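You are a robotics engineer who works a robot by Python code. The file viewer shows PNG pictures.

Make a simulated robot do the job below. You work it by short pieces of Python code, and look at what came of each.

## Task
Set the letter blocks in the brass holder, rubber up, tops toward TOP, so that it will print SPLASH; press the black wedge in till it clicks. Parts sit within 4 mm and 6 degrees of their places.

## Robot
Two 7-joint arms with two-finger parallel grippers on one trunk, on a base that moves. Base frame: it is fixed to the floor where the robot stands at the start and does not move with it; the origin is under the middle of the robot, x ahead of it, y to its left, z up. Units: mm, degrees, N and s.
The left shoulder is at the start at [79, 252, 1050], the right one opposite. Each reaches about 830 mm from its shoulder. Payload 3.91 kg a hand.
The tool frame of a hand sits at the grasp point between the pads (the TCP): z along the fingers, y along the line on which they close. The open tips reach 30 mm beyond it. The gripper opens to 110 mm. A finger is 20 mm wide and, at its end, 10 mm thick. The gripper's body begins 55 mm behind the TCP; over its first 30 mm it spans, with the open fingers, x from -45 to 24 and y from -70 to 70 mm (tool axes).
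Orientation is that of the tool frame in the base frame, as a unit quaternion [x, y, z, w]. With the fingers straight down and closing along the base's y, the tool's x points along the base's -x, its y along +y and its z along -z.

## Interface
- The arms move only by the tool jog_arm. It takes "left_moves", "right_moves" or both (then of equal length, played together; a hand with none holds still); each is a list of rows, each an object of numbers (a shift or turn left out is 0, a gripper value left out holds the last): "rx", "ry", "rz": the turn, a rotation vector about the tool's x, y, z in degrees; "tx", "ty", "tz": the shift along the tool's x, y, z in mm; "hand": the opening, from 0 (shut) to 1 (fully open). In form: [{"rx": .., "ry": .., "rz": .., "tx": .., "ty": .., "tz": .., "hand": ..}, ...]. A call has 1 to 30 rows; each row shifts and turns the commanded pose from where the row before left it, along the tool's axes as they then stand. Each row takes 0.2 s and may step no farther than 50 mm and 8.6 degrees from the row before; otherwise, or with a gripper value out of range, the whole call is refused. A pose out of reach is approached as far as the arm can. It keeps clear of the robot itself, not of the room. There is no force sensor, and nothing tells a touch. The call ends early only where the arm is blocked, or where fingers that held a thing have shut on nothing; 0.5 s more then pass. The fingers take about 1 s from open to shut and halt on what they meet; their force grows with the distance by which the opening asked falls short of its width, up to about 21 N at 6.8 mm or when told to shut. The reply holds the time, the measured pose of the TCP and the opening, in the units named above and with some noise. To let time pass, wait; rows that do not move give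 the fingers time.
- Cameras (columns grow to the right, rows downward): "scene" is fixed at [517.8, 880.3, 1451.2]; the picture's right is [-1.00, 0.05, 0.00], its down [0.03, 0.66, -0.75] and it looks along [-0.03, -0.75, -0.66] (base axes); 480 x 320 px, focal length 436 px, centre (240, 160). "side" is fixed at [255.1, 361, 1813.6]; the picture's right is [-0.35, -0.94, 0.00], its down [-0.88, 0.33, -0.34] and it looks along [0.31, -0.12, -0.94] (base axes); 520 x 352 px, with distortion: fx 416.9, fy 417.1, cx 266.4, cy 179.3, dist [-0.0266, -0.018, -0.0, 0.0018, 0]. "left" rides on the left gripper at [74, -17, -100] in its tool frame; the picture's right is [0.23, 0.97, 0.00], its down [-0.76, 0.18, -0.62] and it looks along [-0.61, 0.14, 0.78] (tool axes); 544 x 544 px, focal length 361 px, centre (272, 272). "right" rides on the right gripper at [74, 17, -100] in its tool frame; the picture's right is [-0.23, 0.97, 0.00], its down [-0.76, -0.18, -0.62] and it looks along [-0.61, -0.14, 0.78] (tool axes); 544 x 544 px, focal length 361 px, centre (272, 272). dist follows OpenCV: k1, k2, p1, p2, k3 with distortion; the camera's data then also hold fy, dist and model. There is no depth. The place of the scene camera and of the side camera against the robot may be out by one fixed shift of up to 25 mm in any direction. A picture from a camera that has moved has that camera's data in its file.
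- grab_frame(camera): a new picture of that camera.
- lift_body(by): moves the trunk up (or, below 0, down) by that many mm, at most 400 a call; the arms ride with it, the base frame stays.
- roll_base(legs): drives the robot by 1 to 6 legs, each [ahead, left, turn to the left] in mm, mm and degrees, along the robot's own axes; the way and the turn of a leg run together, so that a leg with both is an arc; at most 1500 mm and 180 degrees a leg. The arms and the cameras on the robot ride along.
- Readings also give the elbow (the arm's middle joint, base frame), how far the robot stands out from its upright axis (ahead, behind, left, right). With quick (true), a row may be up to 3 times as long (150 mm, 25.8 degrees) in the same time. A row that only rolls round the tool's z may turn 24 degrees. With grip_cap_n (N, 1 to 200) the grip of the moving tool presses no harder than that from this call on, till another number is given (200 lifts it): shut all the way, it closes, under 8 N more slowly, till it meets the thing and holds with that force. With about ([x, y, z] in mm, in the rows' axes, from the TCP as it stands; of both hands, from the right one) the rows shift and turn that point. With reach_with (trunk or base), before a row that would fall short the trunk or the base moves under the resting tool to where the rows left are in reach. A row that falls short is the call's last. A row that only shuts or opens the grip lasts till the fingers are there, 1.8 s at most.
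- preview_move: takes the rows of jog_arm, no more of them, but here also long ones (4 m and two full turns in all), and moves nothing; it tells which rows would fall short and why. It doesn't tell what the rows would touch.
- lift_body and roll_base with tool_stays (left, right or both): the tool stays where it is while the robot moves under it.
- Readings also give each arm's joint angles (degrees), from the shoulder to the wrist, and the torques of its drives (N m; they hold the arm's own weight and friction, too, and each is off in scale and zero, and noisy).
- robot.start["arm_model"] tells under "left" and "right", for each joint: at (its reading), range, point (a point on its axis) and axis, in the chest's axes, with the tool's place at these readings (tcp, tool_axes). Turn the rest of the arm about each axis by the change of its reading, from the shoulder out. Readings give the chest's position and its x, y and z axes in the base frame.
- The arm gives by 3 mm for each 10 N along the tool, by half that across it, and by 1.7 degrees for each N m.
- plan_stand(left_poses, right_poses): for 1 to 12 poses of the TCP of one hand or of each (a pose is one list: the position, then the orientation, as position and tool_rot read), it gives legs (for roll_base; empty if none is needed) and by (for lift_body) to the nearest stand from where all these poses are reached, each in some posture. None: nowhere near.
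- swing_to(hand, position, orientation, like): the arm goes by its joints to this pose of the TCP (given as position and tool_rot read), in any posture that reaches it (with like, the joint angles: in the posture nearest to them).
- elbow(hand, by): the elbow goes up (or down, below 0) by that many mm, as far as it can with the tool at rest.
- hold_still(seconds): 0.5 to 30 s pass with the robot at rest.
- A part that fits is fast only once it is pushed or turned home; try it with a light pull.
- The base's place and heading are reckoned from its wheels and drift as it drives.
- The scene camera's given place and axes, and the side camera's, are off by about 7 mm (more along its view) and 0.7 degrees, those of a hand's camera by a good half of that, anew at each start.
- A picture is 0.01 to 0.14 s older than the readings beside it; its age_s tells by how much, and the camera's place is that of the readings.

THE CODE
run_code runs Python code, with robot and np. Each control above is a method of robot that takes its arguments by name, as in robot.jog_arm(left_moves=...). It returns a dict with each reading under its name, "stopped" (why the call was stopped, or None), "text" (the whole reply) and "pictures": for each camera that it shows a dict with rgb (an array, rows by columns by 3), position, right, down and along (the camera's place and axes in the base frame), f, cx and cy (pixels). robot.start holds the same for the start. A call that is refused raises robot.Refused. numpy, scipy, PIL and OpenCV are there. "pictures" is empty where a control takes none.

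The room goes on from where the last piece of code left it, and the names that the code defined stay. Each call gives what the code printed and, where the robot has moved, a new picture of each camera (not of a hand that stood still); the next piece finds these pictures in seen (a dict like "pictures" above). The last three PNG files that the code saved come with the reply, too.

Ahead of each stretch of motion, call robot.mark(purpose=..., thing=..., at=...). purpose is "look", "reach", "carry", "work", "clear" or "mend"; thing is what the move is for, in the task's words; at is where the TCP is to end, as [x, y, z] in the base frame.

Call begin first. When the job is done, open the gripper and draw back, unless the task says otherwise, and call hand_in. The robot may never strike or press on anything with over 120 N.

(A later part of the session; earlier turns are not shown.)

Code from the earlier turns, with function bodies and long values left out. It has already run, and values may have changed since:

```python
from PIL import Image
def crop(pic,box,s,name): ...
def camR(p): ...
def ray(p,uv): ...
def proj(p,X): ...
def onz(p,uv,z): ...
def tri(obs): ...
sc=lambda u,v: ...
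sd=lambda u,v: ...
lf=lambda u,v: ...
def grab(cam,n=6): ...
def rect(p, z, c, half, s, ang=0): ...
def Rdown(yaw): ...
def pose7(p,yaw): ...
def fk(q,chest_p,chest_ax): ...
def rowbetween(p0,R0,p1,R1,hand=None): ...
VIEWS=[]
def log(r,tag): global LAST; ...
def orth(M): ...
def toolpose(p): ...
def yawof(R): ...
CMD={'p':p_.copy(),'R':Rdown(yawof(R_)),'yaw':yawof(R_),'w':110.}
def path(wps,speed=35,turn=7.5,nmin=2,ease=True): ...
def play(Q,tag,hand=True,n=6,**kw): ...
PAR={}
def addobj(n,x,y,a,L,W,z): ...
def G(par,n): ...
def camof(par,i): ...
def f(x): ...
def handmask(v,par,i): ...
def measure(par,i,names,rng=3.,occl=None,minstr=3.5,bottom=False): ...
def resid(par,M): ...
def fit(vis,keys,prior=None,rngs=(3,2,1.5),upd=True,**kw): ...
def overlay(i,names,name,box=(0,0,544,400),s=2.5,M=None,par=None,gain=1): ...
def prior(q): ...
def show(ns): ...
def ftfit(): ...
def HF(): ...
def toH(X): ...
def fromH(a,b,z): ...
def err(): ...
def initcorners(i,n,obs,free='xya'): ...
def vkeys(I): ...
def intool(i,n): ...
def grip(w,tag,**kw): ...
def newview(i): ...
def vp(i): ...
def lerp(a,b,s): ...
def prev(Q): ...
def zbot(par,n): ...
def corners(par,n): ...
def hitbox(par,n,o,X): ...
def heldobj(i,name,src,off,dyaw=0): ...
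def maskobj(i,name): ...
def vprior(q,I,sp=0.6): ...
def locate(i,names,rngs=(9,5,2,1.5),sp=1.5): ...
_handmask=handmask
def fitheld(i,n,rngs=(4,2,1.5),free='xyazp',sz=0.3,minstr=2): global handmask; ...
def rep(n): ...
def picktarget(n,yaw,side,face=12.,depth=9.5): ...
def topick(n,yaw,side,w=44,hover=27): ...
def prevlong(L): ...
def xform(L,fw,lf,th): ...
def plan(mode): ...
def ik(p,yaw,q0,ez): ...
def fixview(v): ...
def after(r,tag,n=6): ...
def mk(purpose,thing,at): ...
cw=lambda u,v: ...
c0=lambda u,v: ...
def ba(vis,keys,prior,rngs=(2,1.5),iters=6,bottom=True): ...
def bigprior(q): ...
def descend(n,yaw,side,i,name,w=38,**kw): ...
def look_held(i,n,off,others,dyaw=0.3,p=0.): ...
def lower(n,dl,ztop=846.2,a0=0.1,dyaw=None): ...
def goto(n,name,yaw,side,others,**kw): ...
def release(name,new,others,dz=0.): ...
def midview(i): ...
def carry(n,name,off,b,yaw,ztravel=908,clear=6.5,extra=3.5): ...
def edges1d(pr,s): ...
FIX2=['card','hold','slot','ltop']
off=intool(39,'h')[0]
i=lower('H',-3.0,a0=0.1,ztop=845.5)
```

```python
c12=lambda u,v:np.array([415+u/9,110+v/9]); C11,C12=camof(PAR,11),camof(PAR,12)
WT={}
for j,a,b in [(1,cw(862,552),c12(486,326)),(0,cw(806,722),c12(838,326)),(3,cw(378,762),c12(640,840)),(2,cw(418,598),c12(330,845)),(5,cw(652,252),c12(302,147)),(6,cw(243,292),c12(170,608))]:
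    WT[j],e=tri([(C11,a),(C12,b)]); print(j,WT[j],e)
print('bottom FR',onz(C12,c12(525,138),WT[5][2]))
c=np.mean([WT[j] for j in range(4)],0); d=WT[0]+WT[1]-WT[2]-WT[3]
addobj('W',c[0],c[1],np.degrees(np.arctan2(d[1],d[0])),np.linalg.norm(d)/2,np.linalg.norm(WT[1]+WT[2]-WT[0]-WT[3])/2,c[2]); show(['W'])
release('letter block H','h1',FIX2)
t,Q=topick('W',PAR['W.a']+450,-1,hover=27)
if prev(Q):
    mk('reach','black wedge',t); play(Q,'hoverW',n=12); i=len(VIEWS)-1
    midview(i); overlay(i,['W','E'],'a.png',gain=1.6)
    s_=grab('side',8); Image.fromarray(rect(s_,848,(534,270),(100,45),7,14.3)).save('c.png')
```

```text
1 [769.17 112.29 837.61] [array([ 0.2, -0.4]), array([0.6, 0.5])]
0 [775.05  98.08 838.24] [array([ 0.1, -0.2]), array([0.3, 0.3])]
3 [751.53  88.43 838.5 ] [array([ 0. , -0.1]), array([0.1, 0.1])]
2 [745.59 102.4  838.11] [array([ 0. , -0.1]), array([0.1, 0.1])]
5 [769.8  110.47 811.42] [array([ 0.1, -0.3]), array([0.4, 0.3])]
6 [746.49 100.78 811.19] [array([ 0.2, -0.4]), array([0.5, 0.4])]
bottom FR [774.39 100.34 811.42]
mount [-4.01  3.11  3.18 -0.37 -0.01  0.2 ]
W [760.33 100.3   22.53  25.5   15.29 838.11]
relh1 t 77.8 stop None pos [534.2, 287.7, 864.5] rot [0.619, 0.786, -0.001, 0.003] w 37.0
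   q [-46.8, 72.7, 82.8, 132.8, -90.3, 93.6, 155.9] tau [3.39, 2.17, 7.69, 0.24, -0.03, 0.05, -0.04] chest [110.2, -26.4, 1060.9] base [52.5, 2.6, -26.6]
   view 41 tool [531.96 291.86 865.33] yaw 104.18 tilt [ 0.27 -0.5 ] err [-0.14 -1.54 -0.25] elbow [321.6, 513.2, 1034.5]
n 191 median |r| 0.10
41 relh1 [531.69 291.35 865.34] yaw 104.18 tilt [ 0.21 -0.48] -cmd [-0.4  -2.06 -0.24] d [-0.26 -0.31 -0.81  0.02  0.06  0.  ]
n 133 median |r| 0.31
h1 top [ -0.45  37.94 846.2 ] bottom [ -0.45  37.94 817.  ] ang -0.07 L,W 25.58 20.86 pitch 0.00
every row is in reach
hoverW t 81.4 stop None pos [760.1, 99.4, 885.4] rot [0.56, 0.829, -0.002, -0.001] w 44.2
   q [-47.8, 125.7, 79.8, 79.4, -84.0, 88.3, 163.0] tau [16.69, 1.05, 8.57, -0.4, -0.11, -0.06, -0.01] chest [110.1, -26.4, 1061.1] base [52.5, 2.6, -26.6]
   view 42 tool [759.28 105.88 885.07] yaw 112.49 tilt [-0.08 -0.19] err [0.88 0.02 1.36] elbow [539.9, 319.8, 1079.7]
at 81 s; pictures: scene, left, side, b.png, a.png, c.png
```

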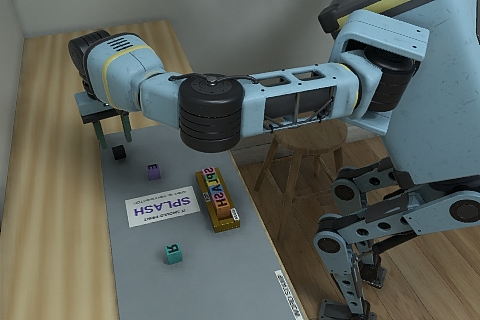

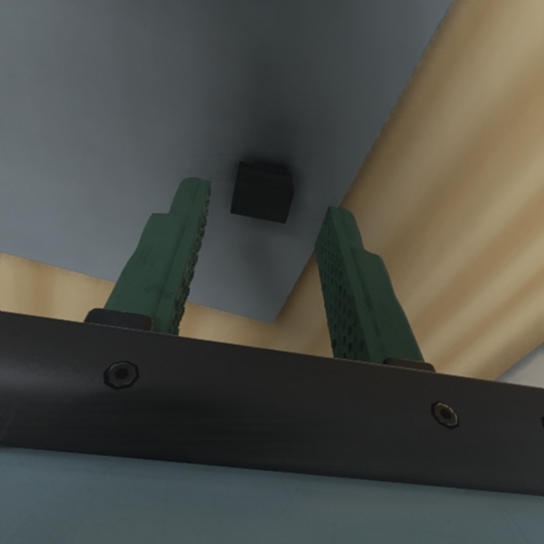

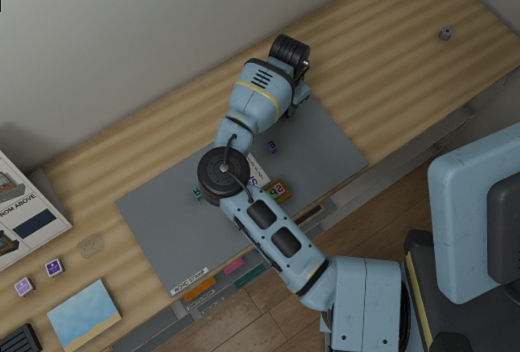

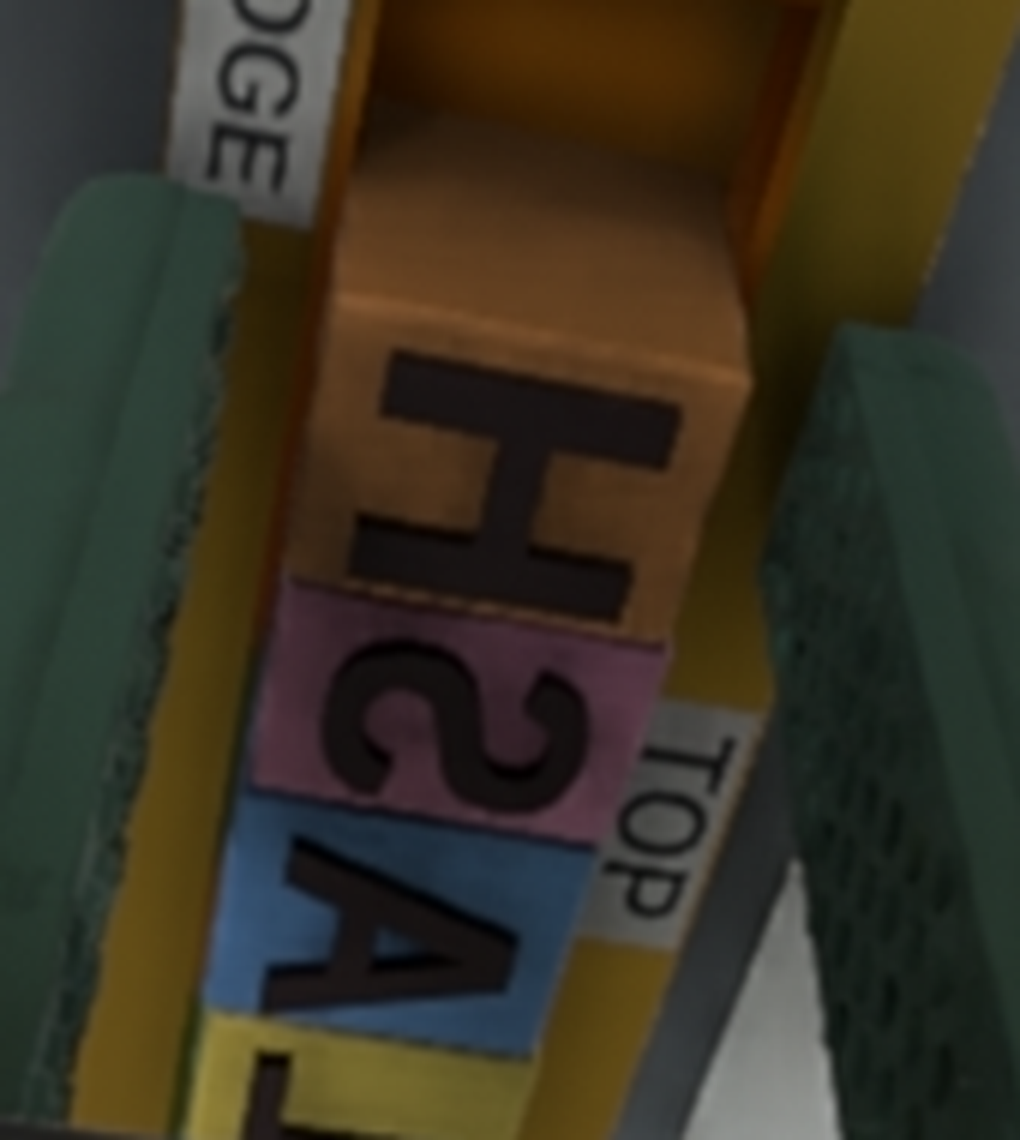

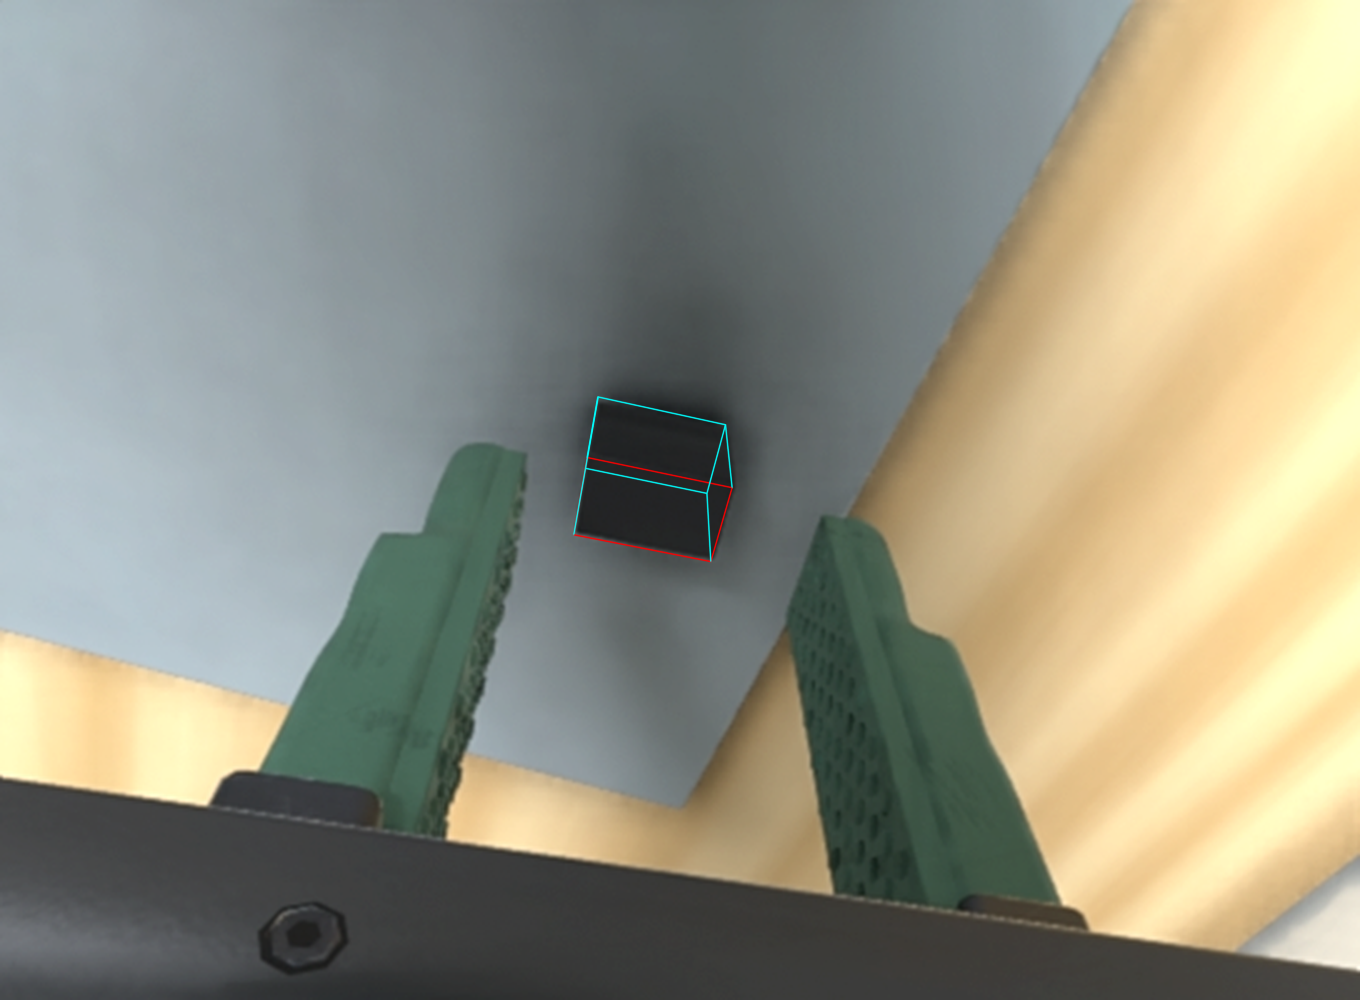

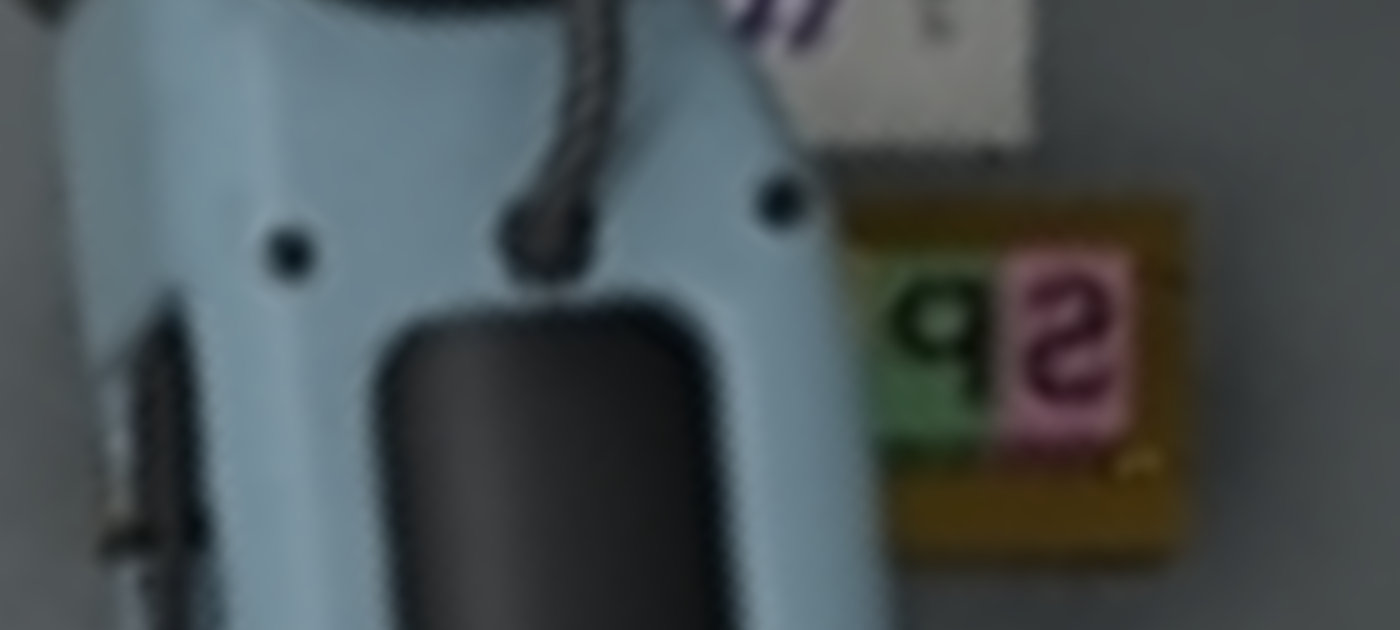

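```python
fit({42:['W']},['W.'+k for k in 'xya'],rngs=(3,2,1.5),bottom=False,minstr=3); show(['W'])
i=descend('W',PAR['W.a']+450,-1,42,'black wedge',face=11.6,depth=10)
midview(i); newview(i); fit({i:['W']},vkeys([i]),lambda q:vprior(q,[i],0.6),rngs=(5,2,1.5),minstr=3); vp(i); print(intool(i,'W'))
overlay(i,['W'],'a.png',box=(140,120,400,320),s=5,gain=2)
```

```text
n 64 median |r| 0.24
mount [-4.01  3.11  3.18 -0.37 -0.01  0.2 ]
W [760.36 100.85  22.18  25.5   15.29 838.11]
atW t 82.9 stop None pos [758.0, 96.9, 856.5] rot [0.563, 0.826, -0.002, 0.0] w 37.2
   q [-48.6, 126.2, 75.4, 80.0, -83.5, 83.4, 163.1] tau [17.33, 1.27, 8.61, -0.66, -0.07, 0.1, -0.05] chest [110.6, -27.9, 1064.0] base [52.5, 2.6, -26.6]
   view 43 tool [757.63 102.22 856.43] yaw 111.96 tilt [-0.06 -0.18] err [-0.18 -2.2   1.19] elbow [546.5, 320.6, 1079.9]
n 70 median |r| 0.25
43 atW [757.43 102.44 856.05] yaw 111.94 tilt [-0.07 -0.17] -cmd [-0.39 -1.99  0.81] d [-0.46  1.17 -0.3   0.01  0.01 -0.02]
(array([-2.52,  2.17, 17.94]), np.float64(0.24383117543789012))
at 83 s; pictures: scene, left, side, a.png
```

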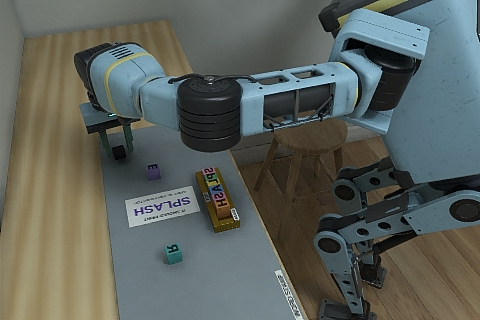

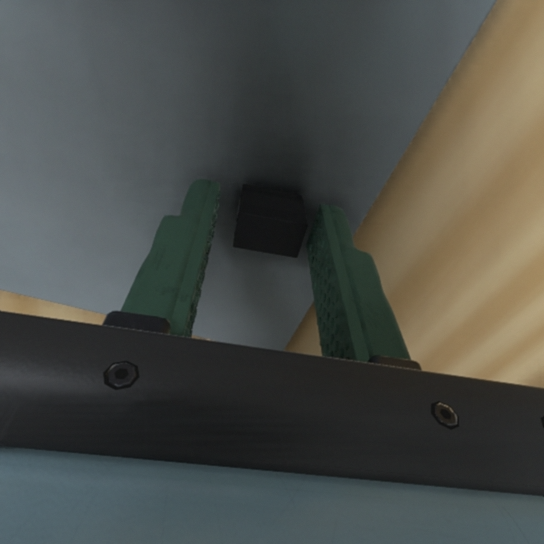

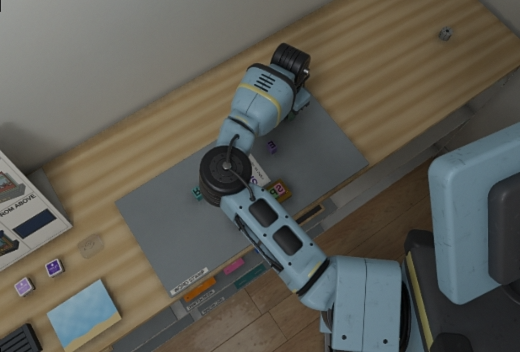

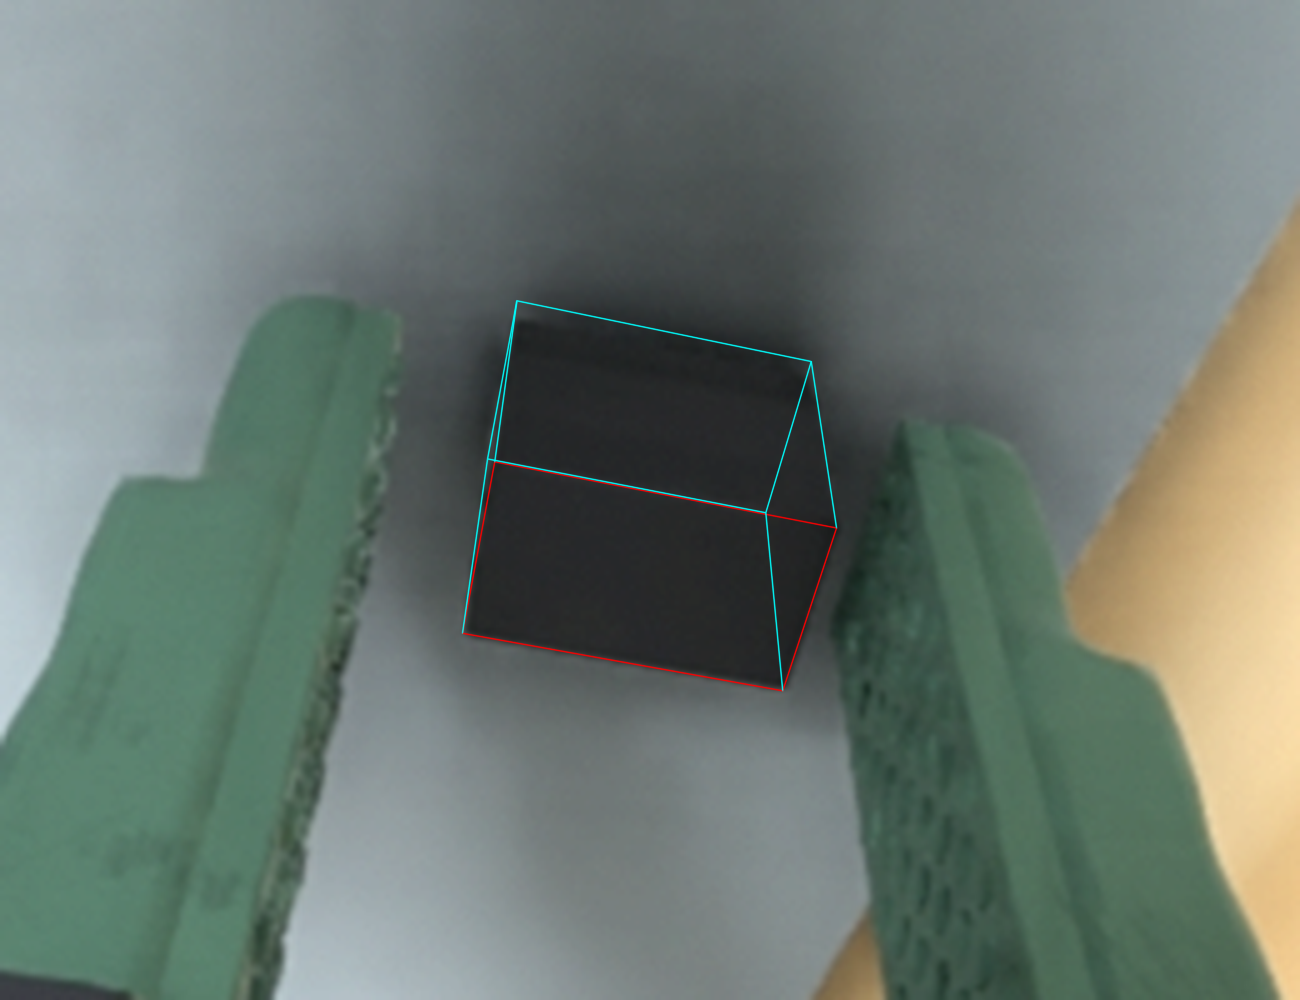

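```python
off=np.array([-2.5,0.2,17.95]); OFF=np.array([0.1,-2.0,-0.5])
v=grip(0,'gripW')
def fitW(i,n='h',free='xyaz',sz=0.3,rngs=(4,2,1.5)):
    global handmask
    z0=PAR[n+'.z']; VIEWS[i].pop('mask',None)
    handmask=lambda v,par,i: np.zeros((544,544),bool)
    try: fit({i:[n]},[n+'.'+k for k in free],lambda q:[(q[n+'.z']-z0)/sz],rngs=rngs,bottom=False,minstr=2)
    finally: handmask=_handmask
    maskobj(i,n); rep(n); print('   in tool',intool(i,n))
def lookW(i,off):
    heldobj(i,'h','W',off,0.3); PAR['h.p']=0; maskobj(i,'h'); locate(i,FIX2)
    heldobj(i,'h','W',off,0.3); fitW(i)
    overlay(i,FIX2+['h','h1'],'a.png',box=(160,60,400,330),s=4,gain=1.6)
    crop({'rgb':(255*(VIEWS[i]['rgb']/255.)**0.6).astype(np.uint8)},(160,60,400,330),4,'b.png')
if 22<LAST['left_gripper_width']<28:
    HY=PAR['slot.a']+450-0.3
    i=carry('W','black wedge',off,57.7,HY,ztravel=904,extra=2.0,clear=6)
    if i: lookW(i,off)
```

```text
gripW t 83.4 stop None pos [757.3, 95.9, 858.2] rot [0.563, 0.826, -0.002, 0.0] w 24.8
   q [-48.4, 126.2, 75.4, 80.0, -83.4, 83.5, 163.1] tau [16.5, 1.74, 8.34, -0.62, -0.02, 0.08, -0.08] chest [110.5, -27.9, 1064.0] base [52.5, 2.6, -26.6]
   view 44 tool [757.42 102.23 857.62] yaw 111.98 tilt [-0.14 -0.23] err [-0.39 -2.19  2.39] elbow [547.7, 318.9, 1078.8]
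every row is in reach
overW t 87.9 stop None pos [528.1, 309.4, 880.0] rot [0.62, 0.785, 0.0, 0.001] w 25.1
   q [-35.5, 68.9, 78.3, 132.2, -90.0, 101.3, 151.9] tau [2.42, 4.82, 7.79, 0.16, 0.0, 0.09, -0.08] chest [110.1, -26.9, 1060.2] base [52.5, 2.6, -26.6]
   view 45 tool [526.84 313.7  880.9 ] yaw 103.95 tilt [-0.03 -0.1 ] err [ 0.38 -1.48 -1.1 ] elbow [307.0, 515.9, 1008.5]
n 191 median |r| 0.22
45 overW [526.1  313.34 881.63] yaw 103.79 tilt [-0.   -0.17] -cmd [-0.36 -1.83 -0.37] d [-1.9  -0.34 -0.18 -0.07 -0.02 -0.16]
n 80 median |r| 0.33
h top [ -0.57  60.8  863.66] bottom [ -0.57  60.8  836.52] ang -0.91 L,W 25.50 15.29 pitch 0.00
   in tool (array([-1.62,  0.04, 17.98]), np.float64(-0.38119783971258414))
at 88 s; pictures: scene, left, side, a.png, b.png
```

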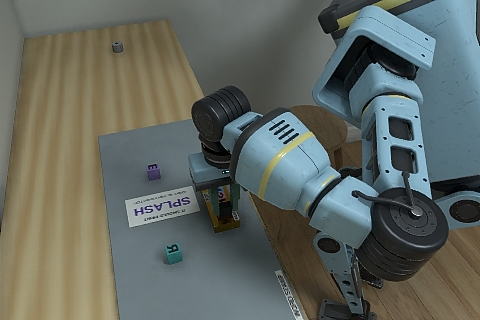

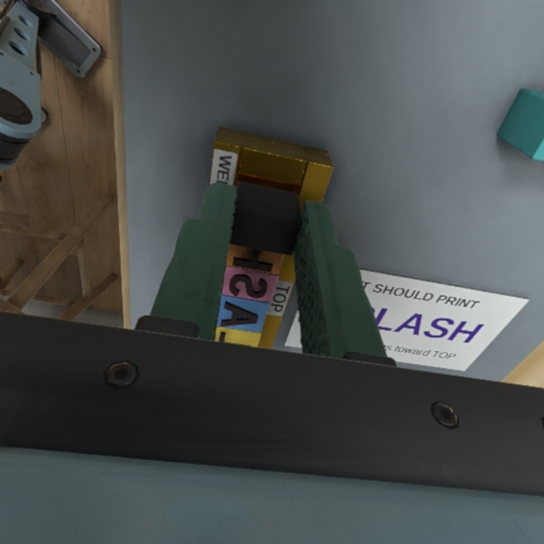

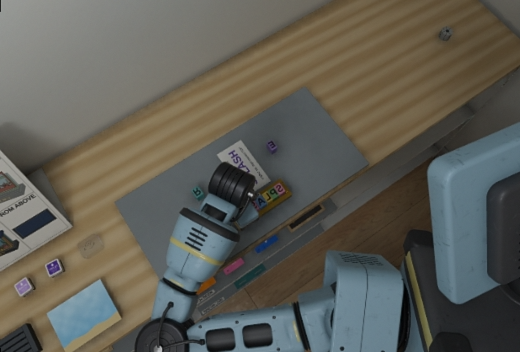

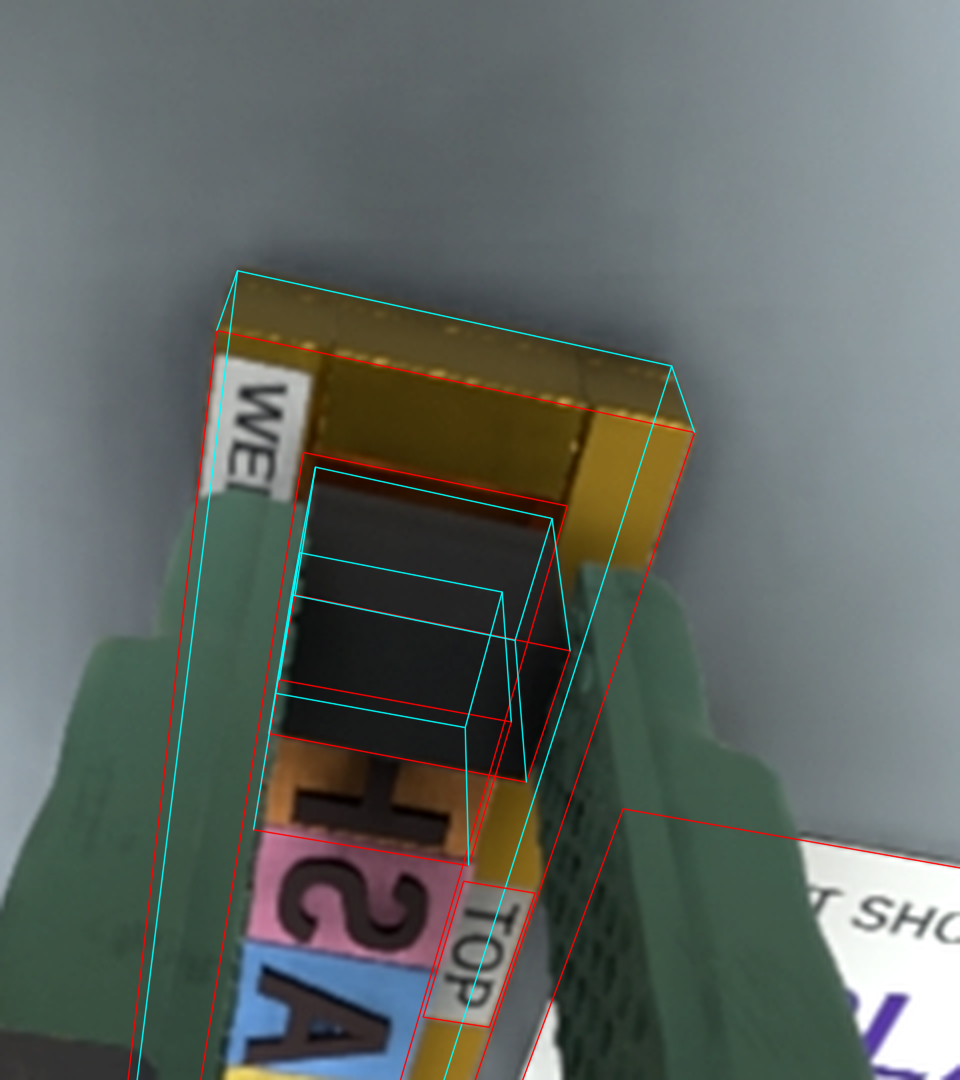

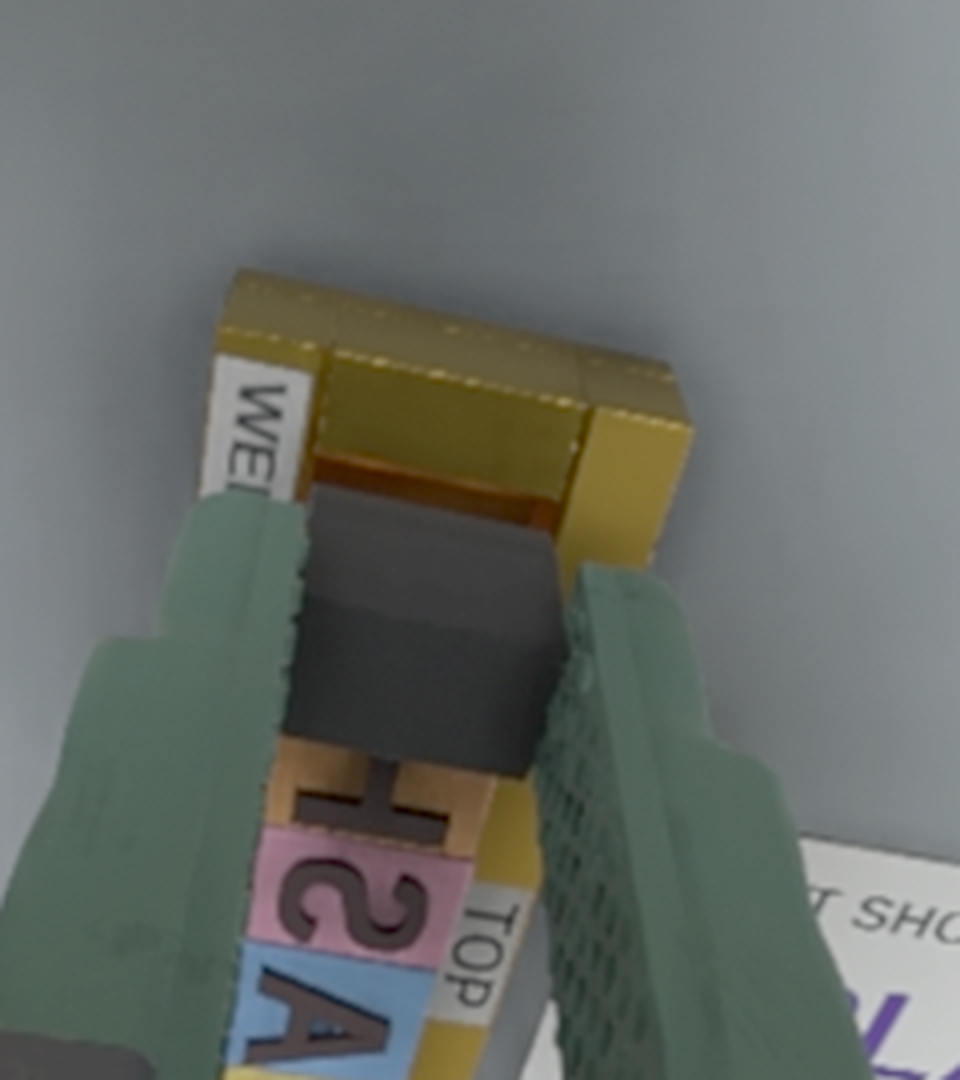

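```python
offW=intool(45,'h')[0]
for names in (['card','hold','ltop','R'],['hold','ltop'],['card','R'],['card','hold','ltop','R']):
    for j in range(3,6): PAR['v45.%d'%j]=0
    midview(45)
    locate(45,names,rngs=(5,3,2,1.5)); heldobj(45,'h','W',offW,-0.2); rep('h')
overlay(45,FIX2+['R','h'],'a.png',box=(160,60,544,400),s=3.4,gain=1.3)
```

```text
n 184 median |r| 0.16
45 overW [526.28 313.1  881.42] yaw 103.80 tilt [ 0.01 -0.15] -cmd [-0.17 -2.08 -0.58] d [-1.72 -0.58 -0.39 -0.05 -0.03 -0.14]
h top [ -0.45  60.52 863.45] bottom [ -0.45  60.52 836.31] ang -0.72 L,W 25.50 15.29 pitch 0.00
n 86 median |r| 0.19
45 overW [525.98 313.42 882.  ] yaw 103.93 tilt [-0.02 -0.11] -cmd [-0.47 -1.75 -0.  ] d [-2.01 -0.25  0.19 -0.01 -0.01 -0.02]
h top [ -0.66  60.93 864.03] bottom [ -0.66  60.93 836.89] ang -0.59 L,W 25.50 15.29 pitch 0.00
n 93 median |r| 0.06
45 overW [526.45 312.81 881.54] yaw 103.91 tilt [-0.06 -0.11] -cmd [-0.01 -2.36 -0.46] d [-1.55 -0.87 -0.26 -0.01  0.03 -0.04]
h top [ -0.38  60.22 863.57] bottom [ -0.38  60.22 836.43] ang -0.61 L,W 25.50 15.29 pitch 0.00
n 184 median |r| 0.16
45 overW [526.28 313.1  881.42] yaw 103.80 tilt [ 0.01 -0.15] -cmd [-0.17 -2.08 -0.58] d [-1.72 -0.58 -0.39 -0.05 -0.03 -0.14]
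h top [ -0.45  60.52 863.45] bottom [ -0.45  60.52 836.31] ang -0.72 L,W 25.50 15.29 pitch 0.00
at 88 s; pictures: a.png
```

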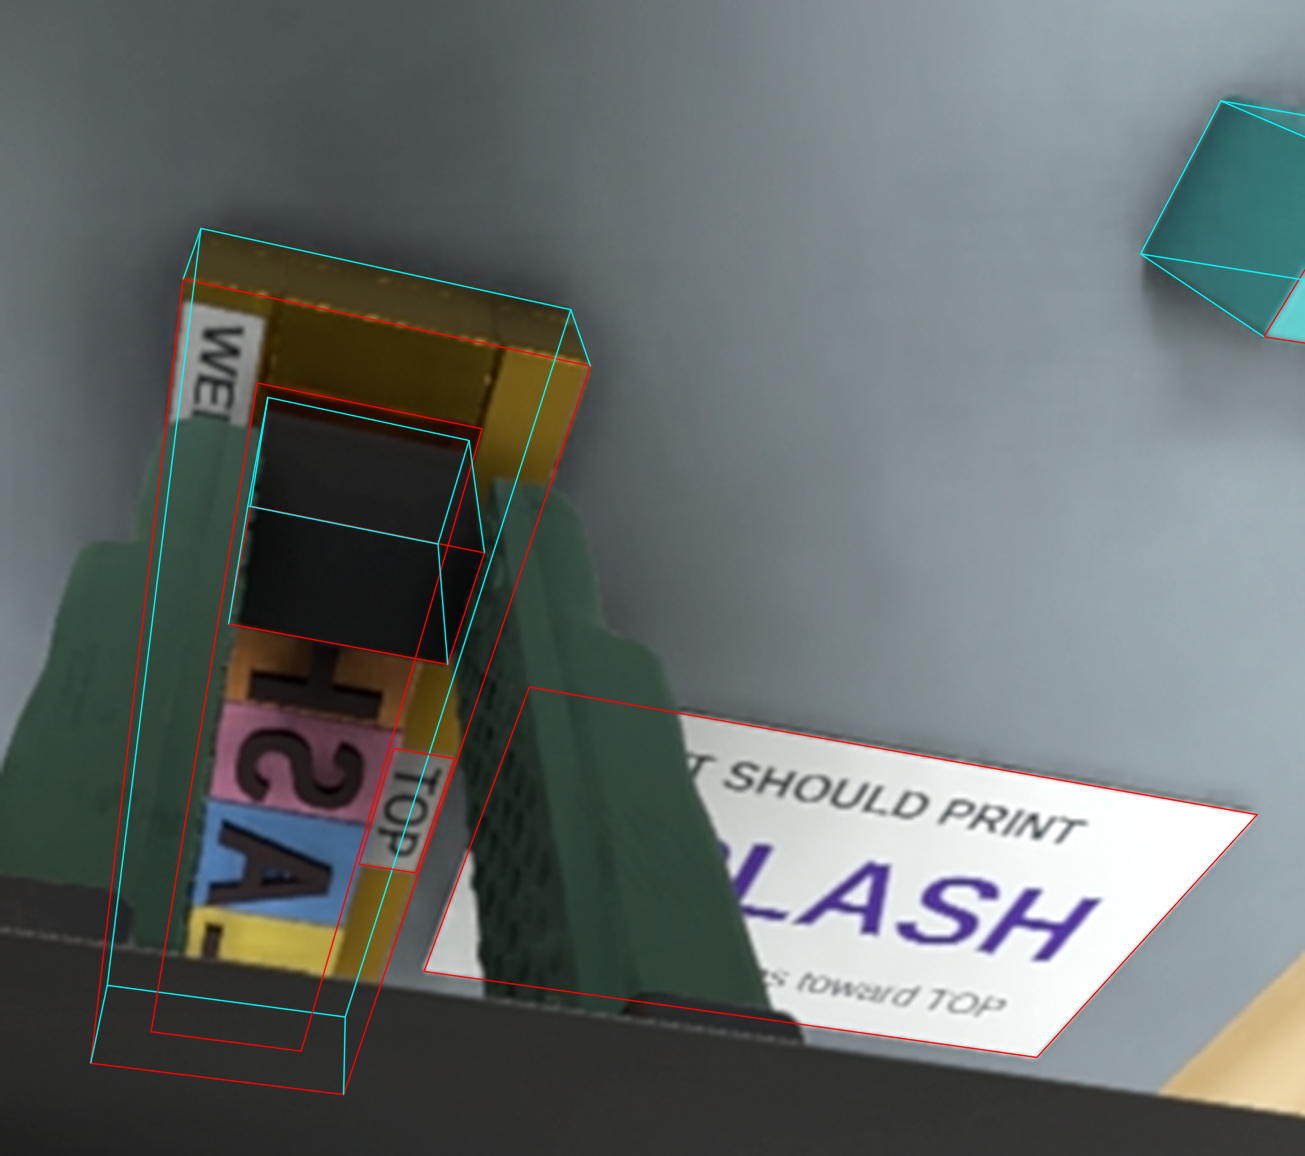

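```python
o,U,Lv=HF(); Z=np.array([0,0,1.])
c=CMD['p']+0.55*U-2.6*Lv; y1=CMD['yaw']+0.5
Q=path([(*(c-3.5*Z),y1,0),(*(c-19.6*Z),y1,0)],speed=3)
if prev(Q):
    mk('work','black wedge',c-20*Z+[0,-2,0])
    v=play(Q,'inW',n=10); i=len(VIEWS)-1
    FIX2=['card','hold','ltop','R']
    lookW(i,offW)
```

```text
every row is in reach
inW t 89.6 stop None pos [530.6, 307.0, 863.1] rot [0.616, 0.788, -0.001, -0.002] w 25.1
   q [-36.4, 69.0, 75.3, 131.9, -92.0, 98.5, 152.2] tau [2.48, 4.93, 7.17, 0.36, -0.69, -1.0, -0.03] chest [109.4, -27.3, 1060.2] base [52.5, 2.6, -26.6]
   view 46 tool [527.63 311.33 864.09] yaw 104.45 tilt [-0.28 -0.13] err [ 0.   -1.46  1.69] elbow [307.0, 515.9, 1008.5]
n 147 median |r| 0.20
46 inW [527.34 311.72 864.25] yaw 104.31 tilt [-0.32 -0.18] -cmd [-0.29 -1.08  1.84] d [ 0.28  0.4  -0.84 -0.05  0.03 -0.14]
n 78 median |r| 0.29
h top [  0.88  58.69 846.22] bottom [  0.88  58.69 819.09] ang 1.11 L,W 25.50 15.29 pitch 0.00
   in tool (array([-1.87,  0.78, 18.02]), np.float64(1.117567729191066))
at 90 s; pictures: scene, left, side, a.png, b.png
```

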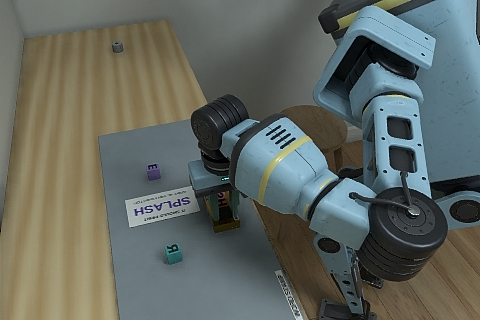

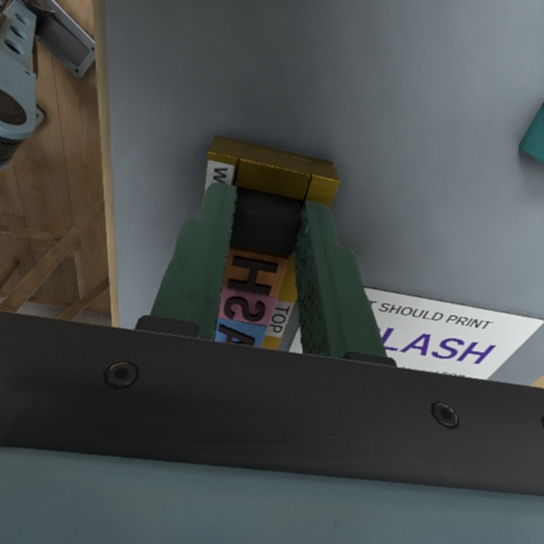

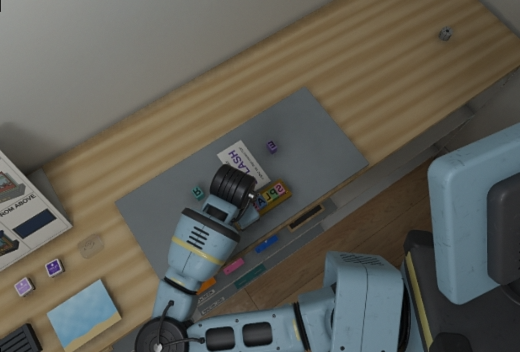

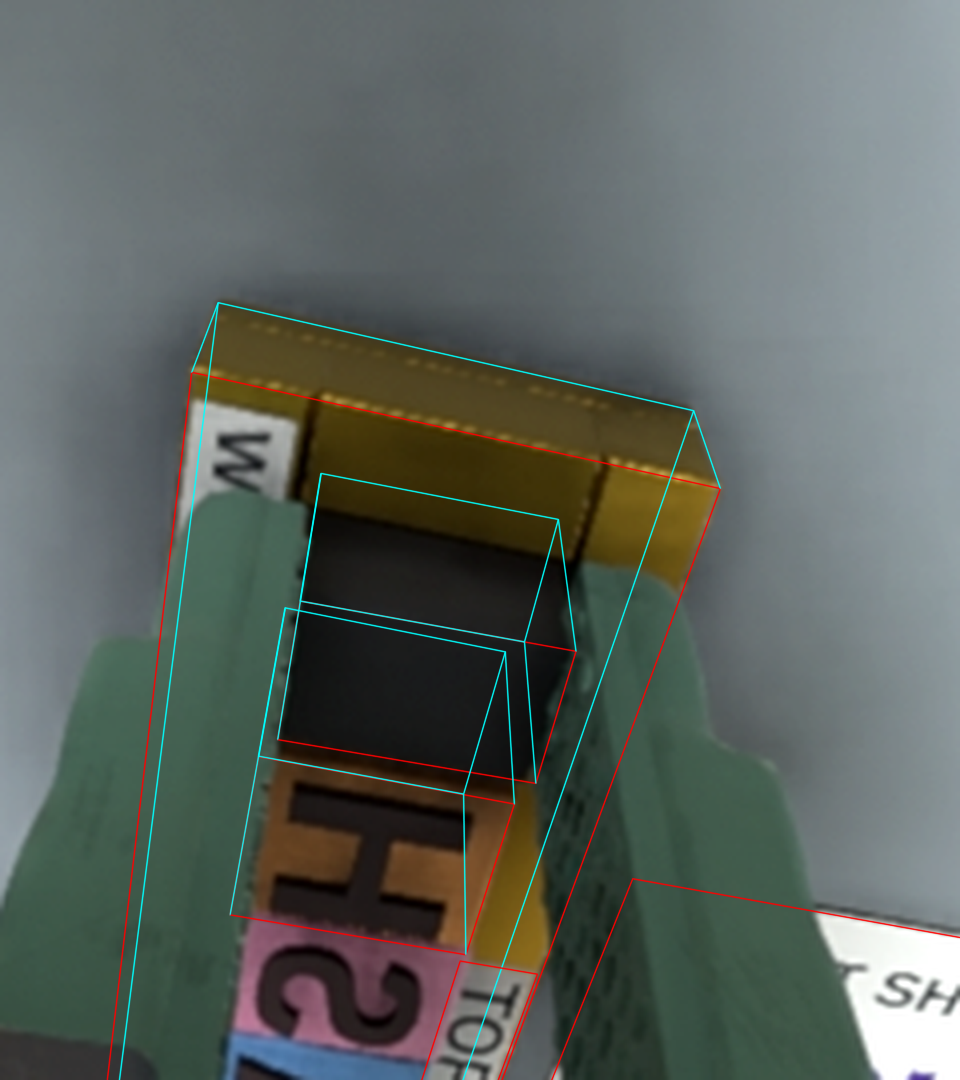

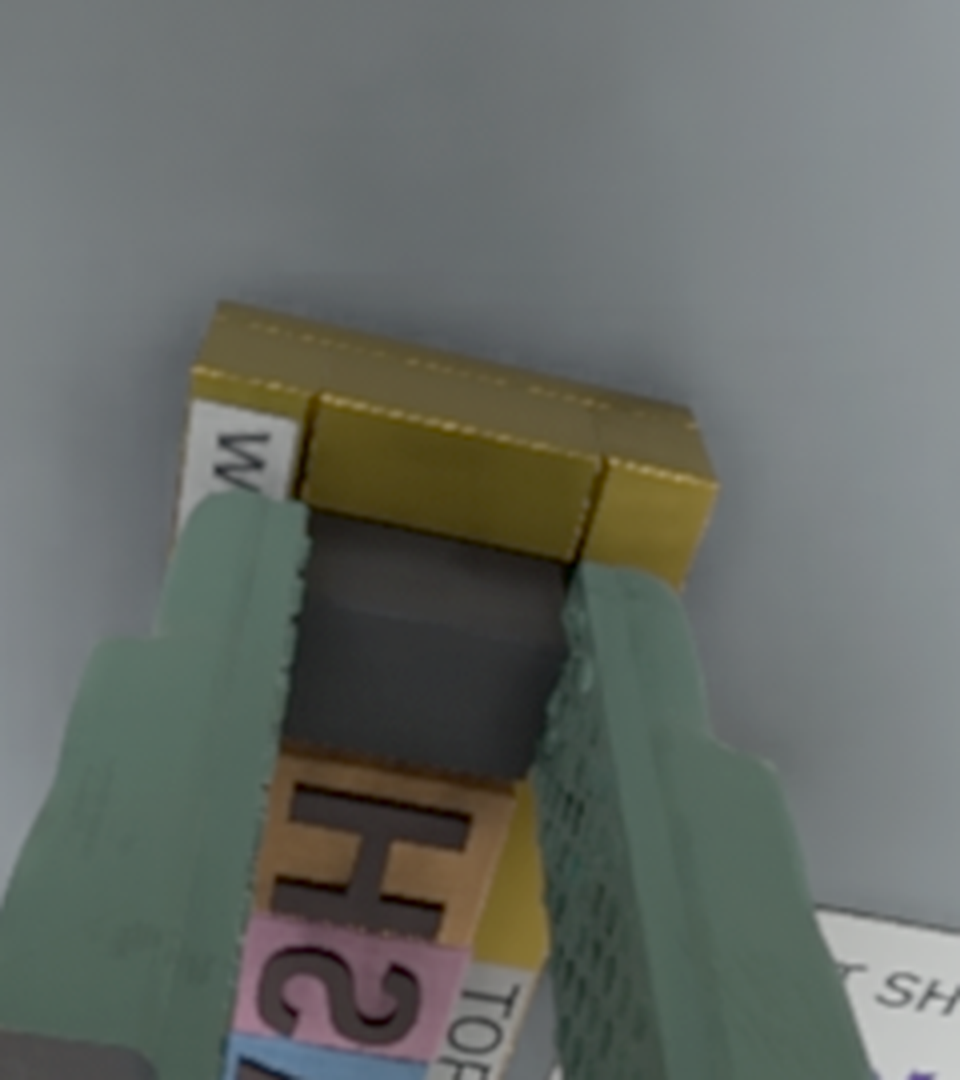

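```python
def jac(r,tip=35):
    q=np.array(r['left_joint angles'],float); cp=np.array(r['chest position']); ca=r['chest axes']
    p,R,_=fk(q,cp,ca); p=p+R[:,2]*tip; J=[]
    for j in range(7):
        q2=q.copy(); q2[j]+=0.01; p2,R2,_=fk(q2,cp,ca); J.append((p2+R2[:,2]*tip-p)/np.radians(0.01)/1000)
    return np.array(J)
def force(i,ref):
    J=jac(VIEWS[i]['r']); d=np.array(VIEWS[i]['r']['left_joint torques'])-ref
    w=1/np.array([.6,.6,.4,.4,.1,.1,.1]); F=np.linalg.lstsq(J*w[:,None],d*w,rcond=None)[0]
    print('hand pushes with (across, along, up)',np.array([F@U,F@Lv,F[2]]),'res',d-J@F)
TREF=np.array(VIEWS[45]['r']['left_joint torques'])
print(jac(VIEWS[46]['r'])); force(46,TREF)
force(28,np.array(VIEWS[29]['r']['left_joint torques']))
print(LAST['text'])
```

```text
[[ 0.2  -0.1   0.21]
 [ 0.14 -0.2   0.08]
 [ 0.2   0.01  0.27]
 [-0.18 -0.21  0.02]
 [-0.17 -0.15  0.  ]
 [-0.15  0.17  0.  ]
 [-0.    0.    0.  ]]
hand pushes with (across, along, up) [ 4.67 -2.99 -6.03] res [ 0.11 -0.51 -0.02  0.88 -0.07 -0.    0.05]
hand pushes with (across, along, up) [-2.26  0.34 -0.2 ] res [-0.19 -0.1   0.06  0.39 -0.03  0.    0.05]
time: 89.6
left_position: [530.6, 307.0, 863.1]
left_tool_rot: [0.616, 0.788, -0.001, -0.002]
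left_gripper_width: 25.1
left_joint angles: [-36.4, 69.0, 75.3, 131.9, -92.0, 98.5, 152.2]
left_joint torques: [2.48, 4.93, 7.17, 0.36, -0.69, -1.0, -0.03]
left_elbow: [307.0, 515.9, 1008.5]
right_position: [212.3, -445.9, 1077.0]
right_tool_rot: [0.231, 0.973, 0.0, -0.001]
right_gripper_width: 110.0
right_joint angles: [29.1, 119.1, 33.9, 125.1, -49.8, 94.2, -133.4]
right_joint torques: [7.26, 9.56, 4.99, -4.21, -0.03, -0.02, 0.08]
right_elbow: [-79.8, -526.6, 1224.2]
left joints allow a turn about the tool's z of: [320.0, -20.0]
trunk travel left (down, up): [-313.0, 202.0]
robot x, y, heading: [52.5, 2.6, -26.6]
stands out: [406.0, 314.0, 639.0, 615.0]
chest position: [109.4, -27.3, 1060.2]
chest axes: [[0.7506, -0.3753, -0.5439], [0.4474, 0.8943, 0.0003], [0.4863, -0.2435, 0.8392]]
at 90 s; pictures: none, as the robot has not moved
```

```python
def nudge(da,dl,dz,tag,n=3,dyaw=0):
    c=CMD['p']+da*U+dl*Lv+dz*Z
    Q=np.array([lerp((*CMD['p'],CMD['yaw'],CMD['w']),(*c,CMD['yaw']+dyaw,CMD['w']),s) for s in np.linspace(0,1,n+1)])
    play(Q,tag,n=10); return len(VIEWS)-1
mk('work','black wedge',CMD['p']+[0,-1,-1])
i=nudge(-0.6,0.4,-5,'press1',n=4,dyaw=-0.2)
lookW(i,offW); force(i,TREF)
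```

```text
press1 t 90.5 stop None pos [530.3, 307.1, 862.8] rot [0.616, 0.788, -0.001, -0.002] w 25.1
   q [-36.4, 68.9, 75.2, 132.0, -92.3, 98.4, 152.2] tau [0.96, 4.63, 3.95, 0.92, -0.18, -1.26, 0.02] chest [109.0, -27.3, 1060.2] base [52.5, 2.6, -26.6]
   view 47 tool [527.97 311.56 863.09] yaw 104.57 tilt [-0.15  0.03] err [ 1.02 -1.47  5.68] elbow [306.7, 515.3, 1009.9]
n 142 median |r| 0.09
47 press1 [526.99 311.13 863.52] yaw 104.52 tilt [-0.12  0.03] -cmd [ 0.04 -1.9   6.12] d [-1.05 -0.56  0.14  0.   -0.02 -0.05]
n 80 median |r| 0.30
h top [  0.52  58.27 845.47] bottom [  0.52  58.27 818.33] ang 1.11 L,W 25.50 15.29 pitch 0.00
   in tool (array([-1.86,  0.82, 18.04]), np.float64(0.9111557000382646))
hand pushes with (across, along, up) [  3.17  -5.12 -16.17] res [ 0.65 -0.32 -0.23  0.93 -0.07  0.01  0.1 ]
at 91 s; pictures: scene, side, a.png, b.png
```

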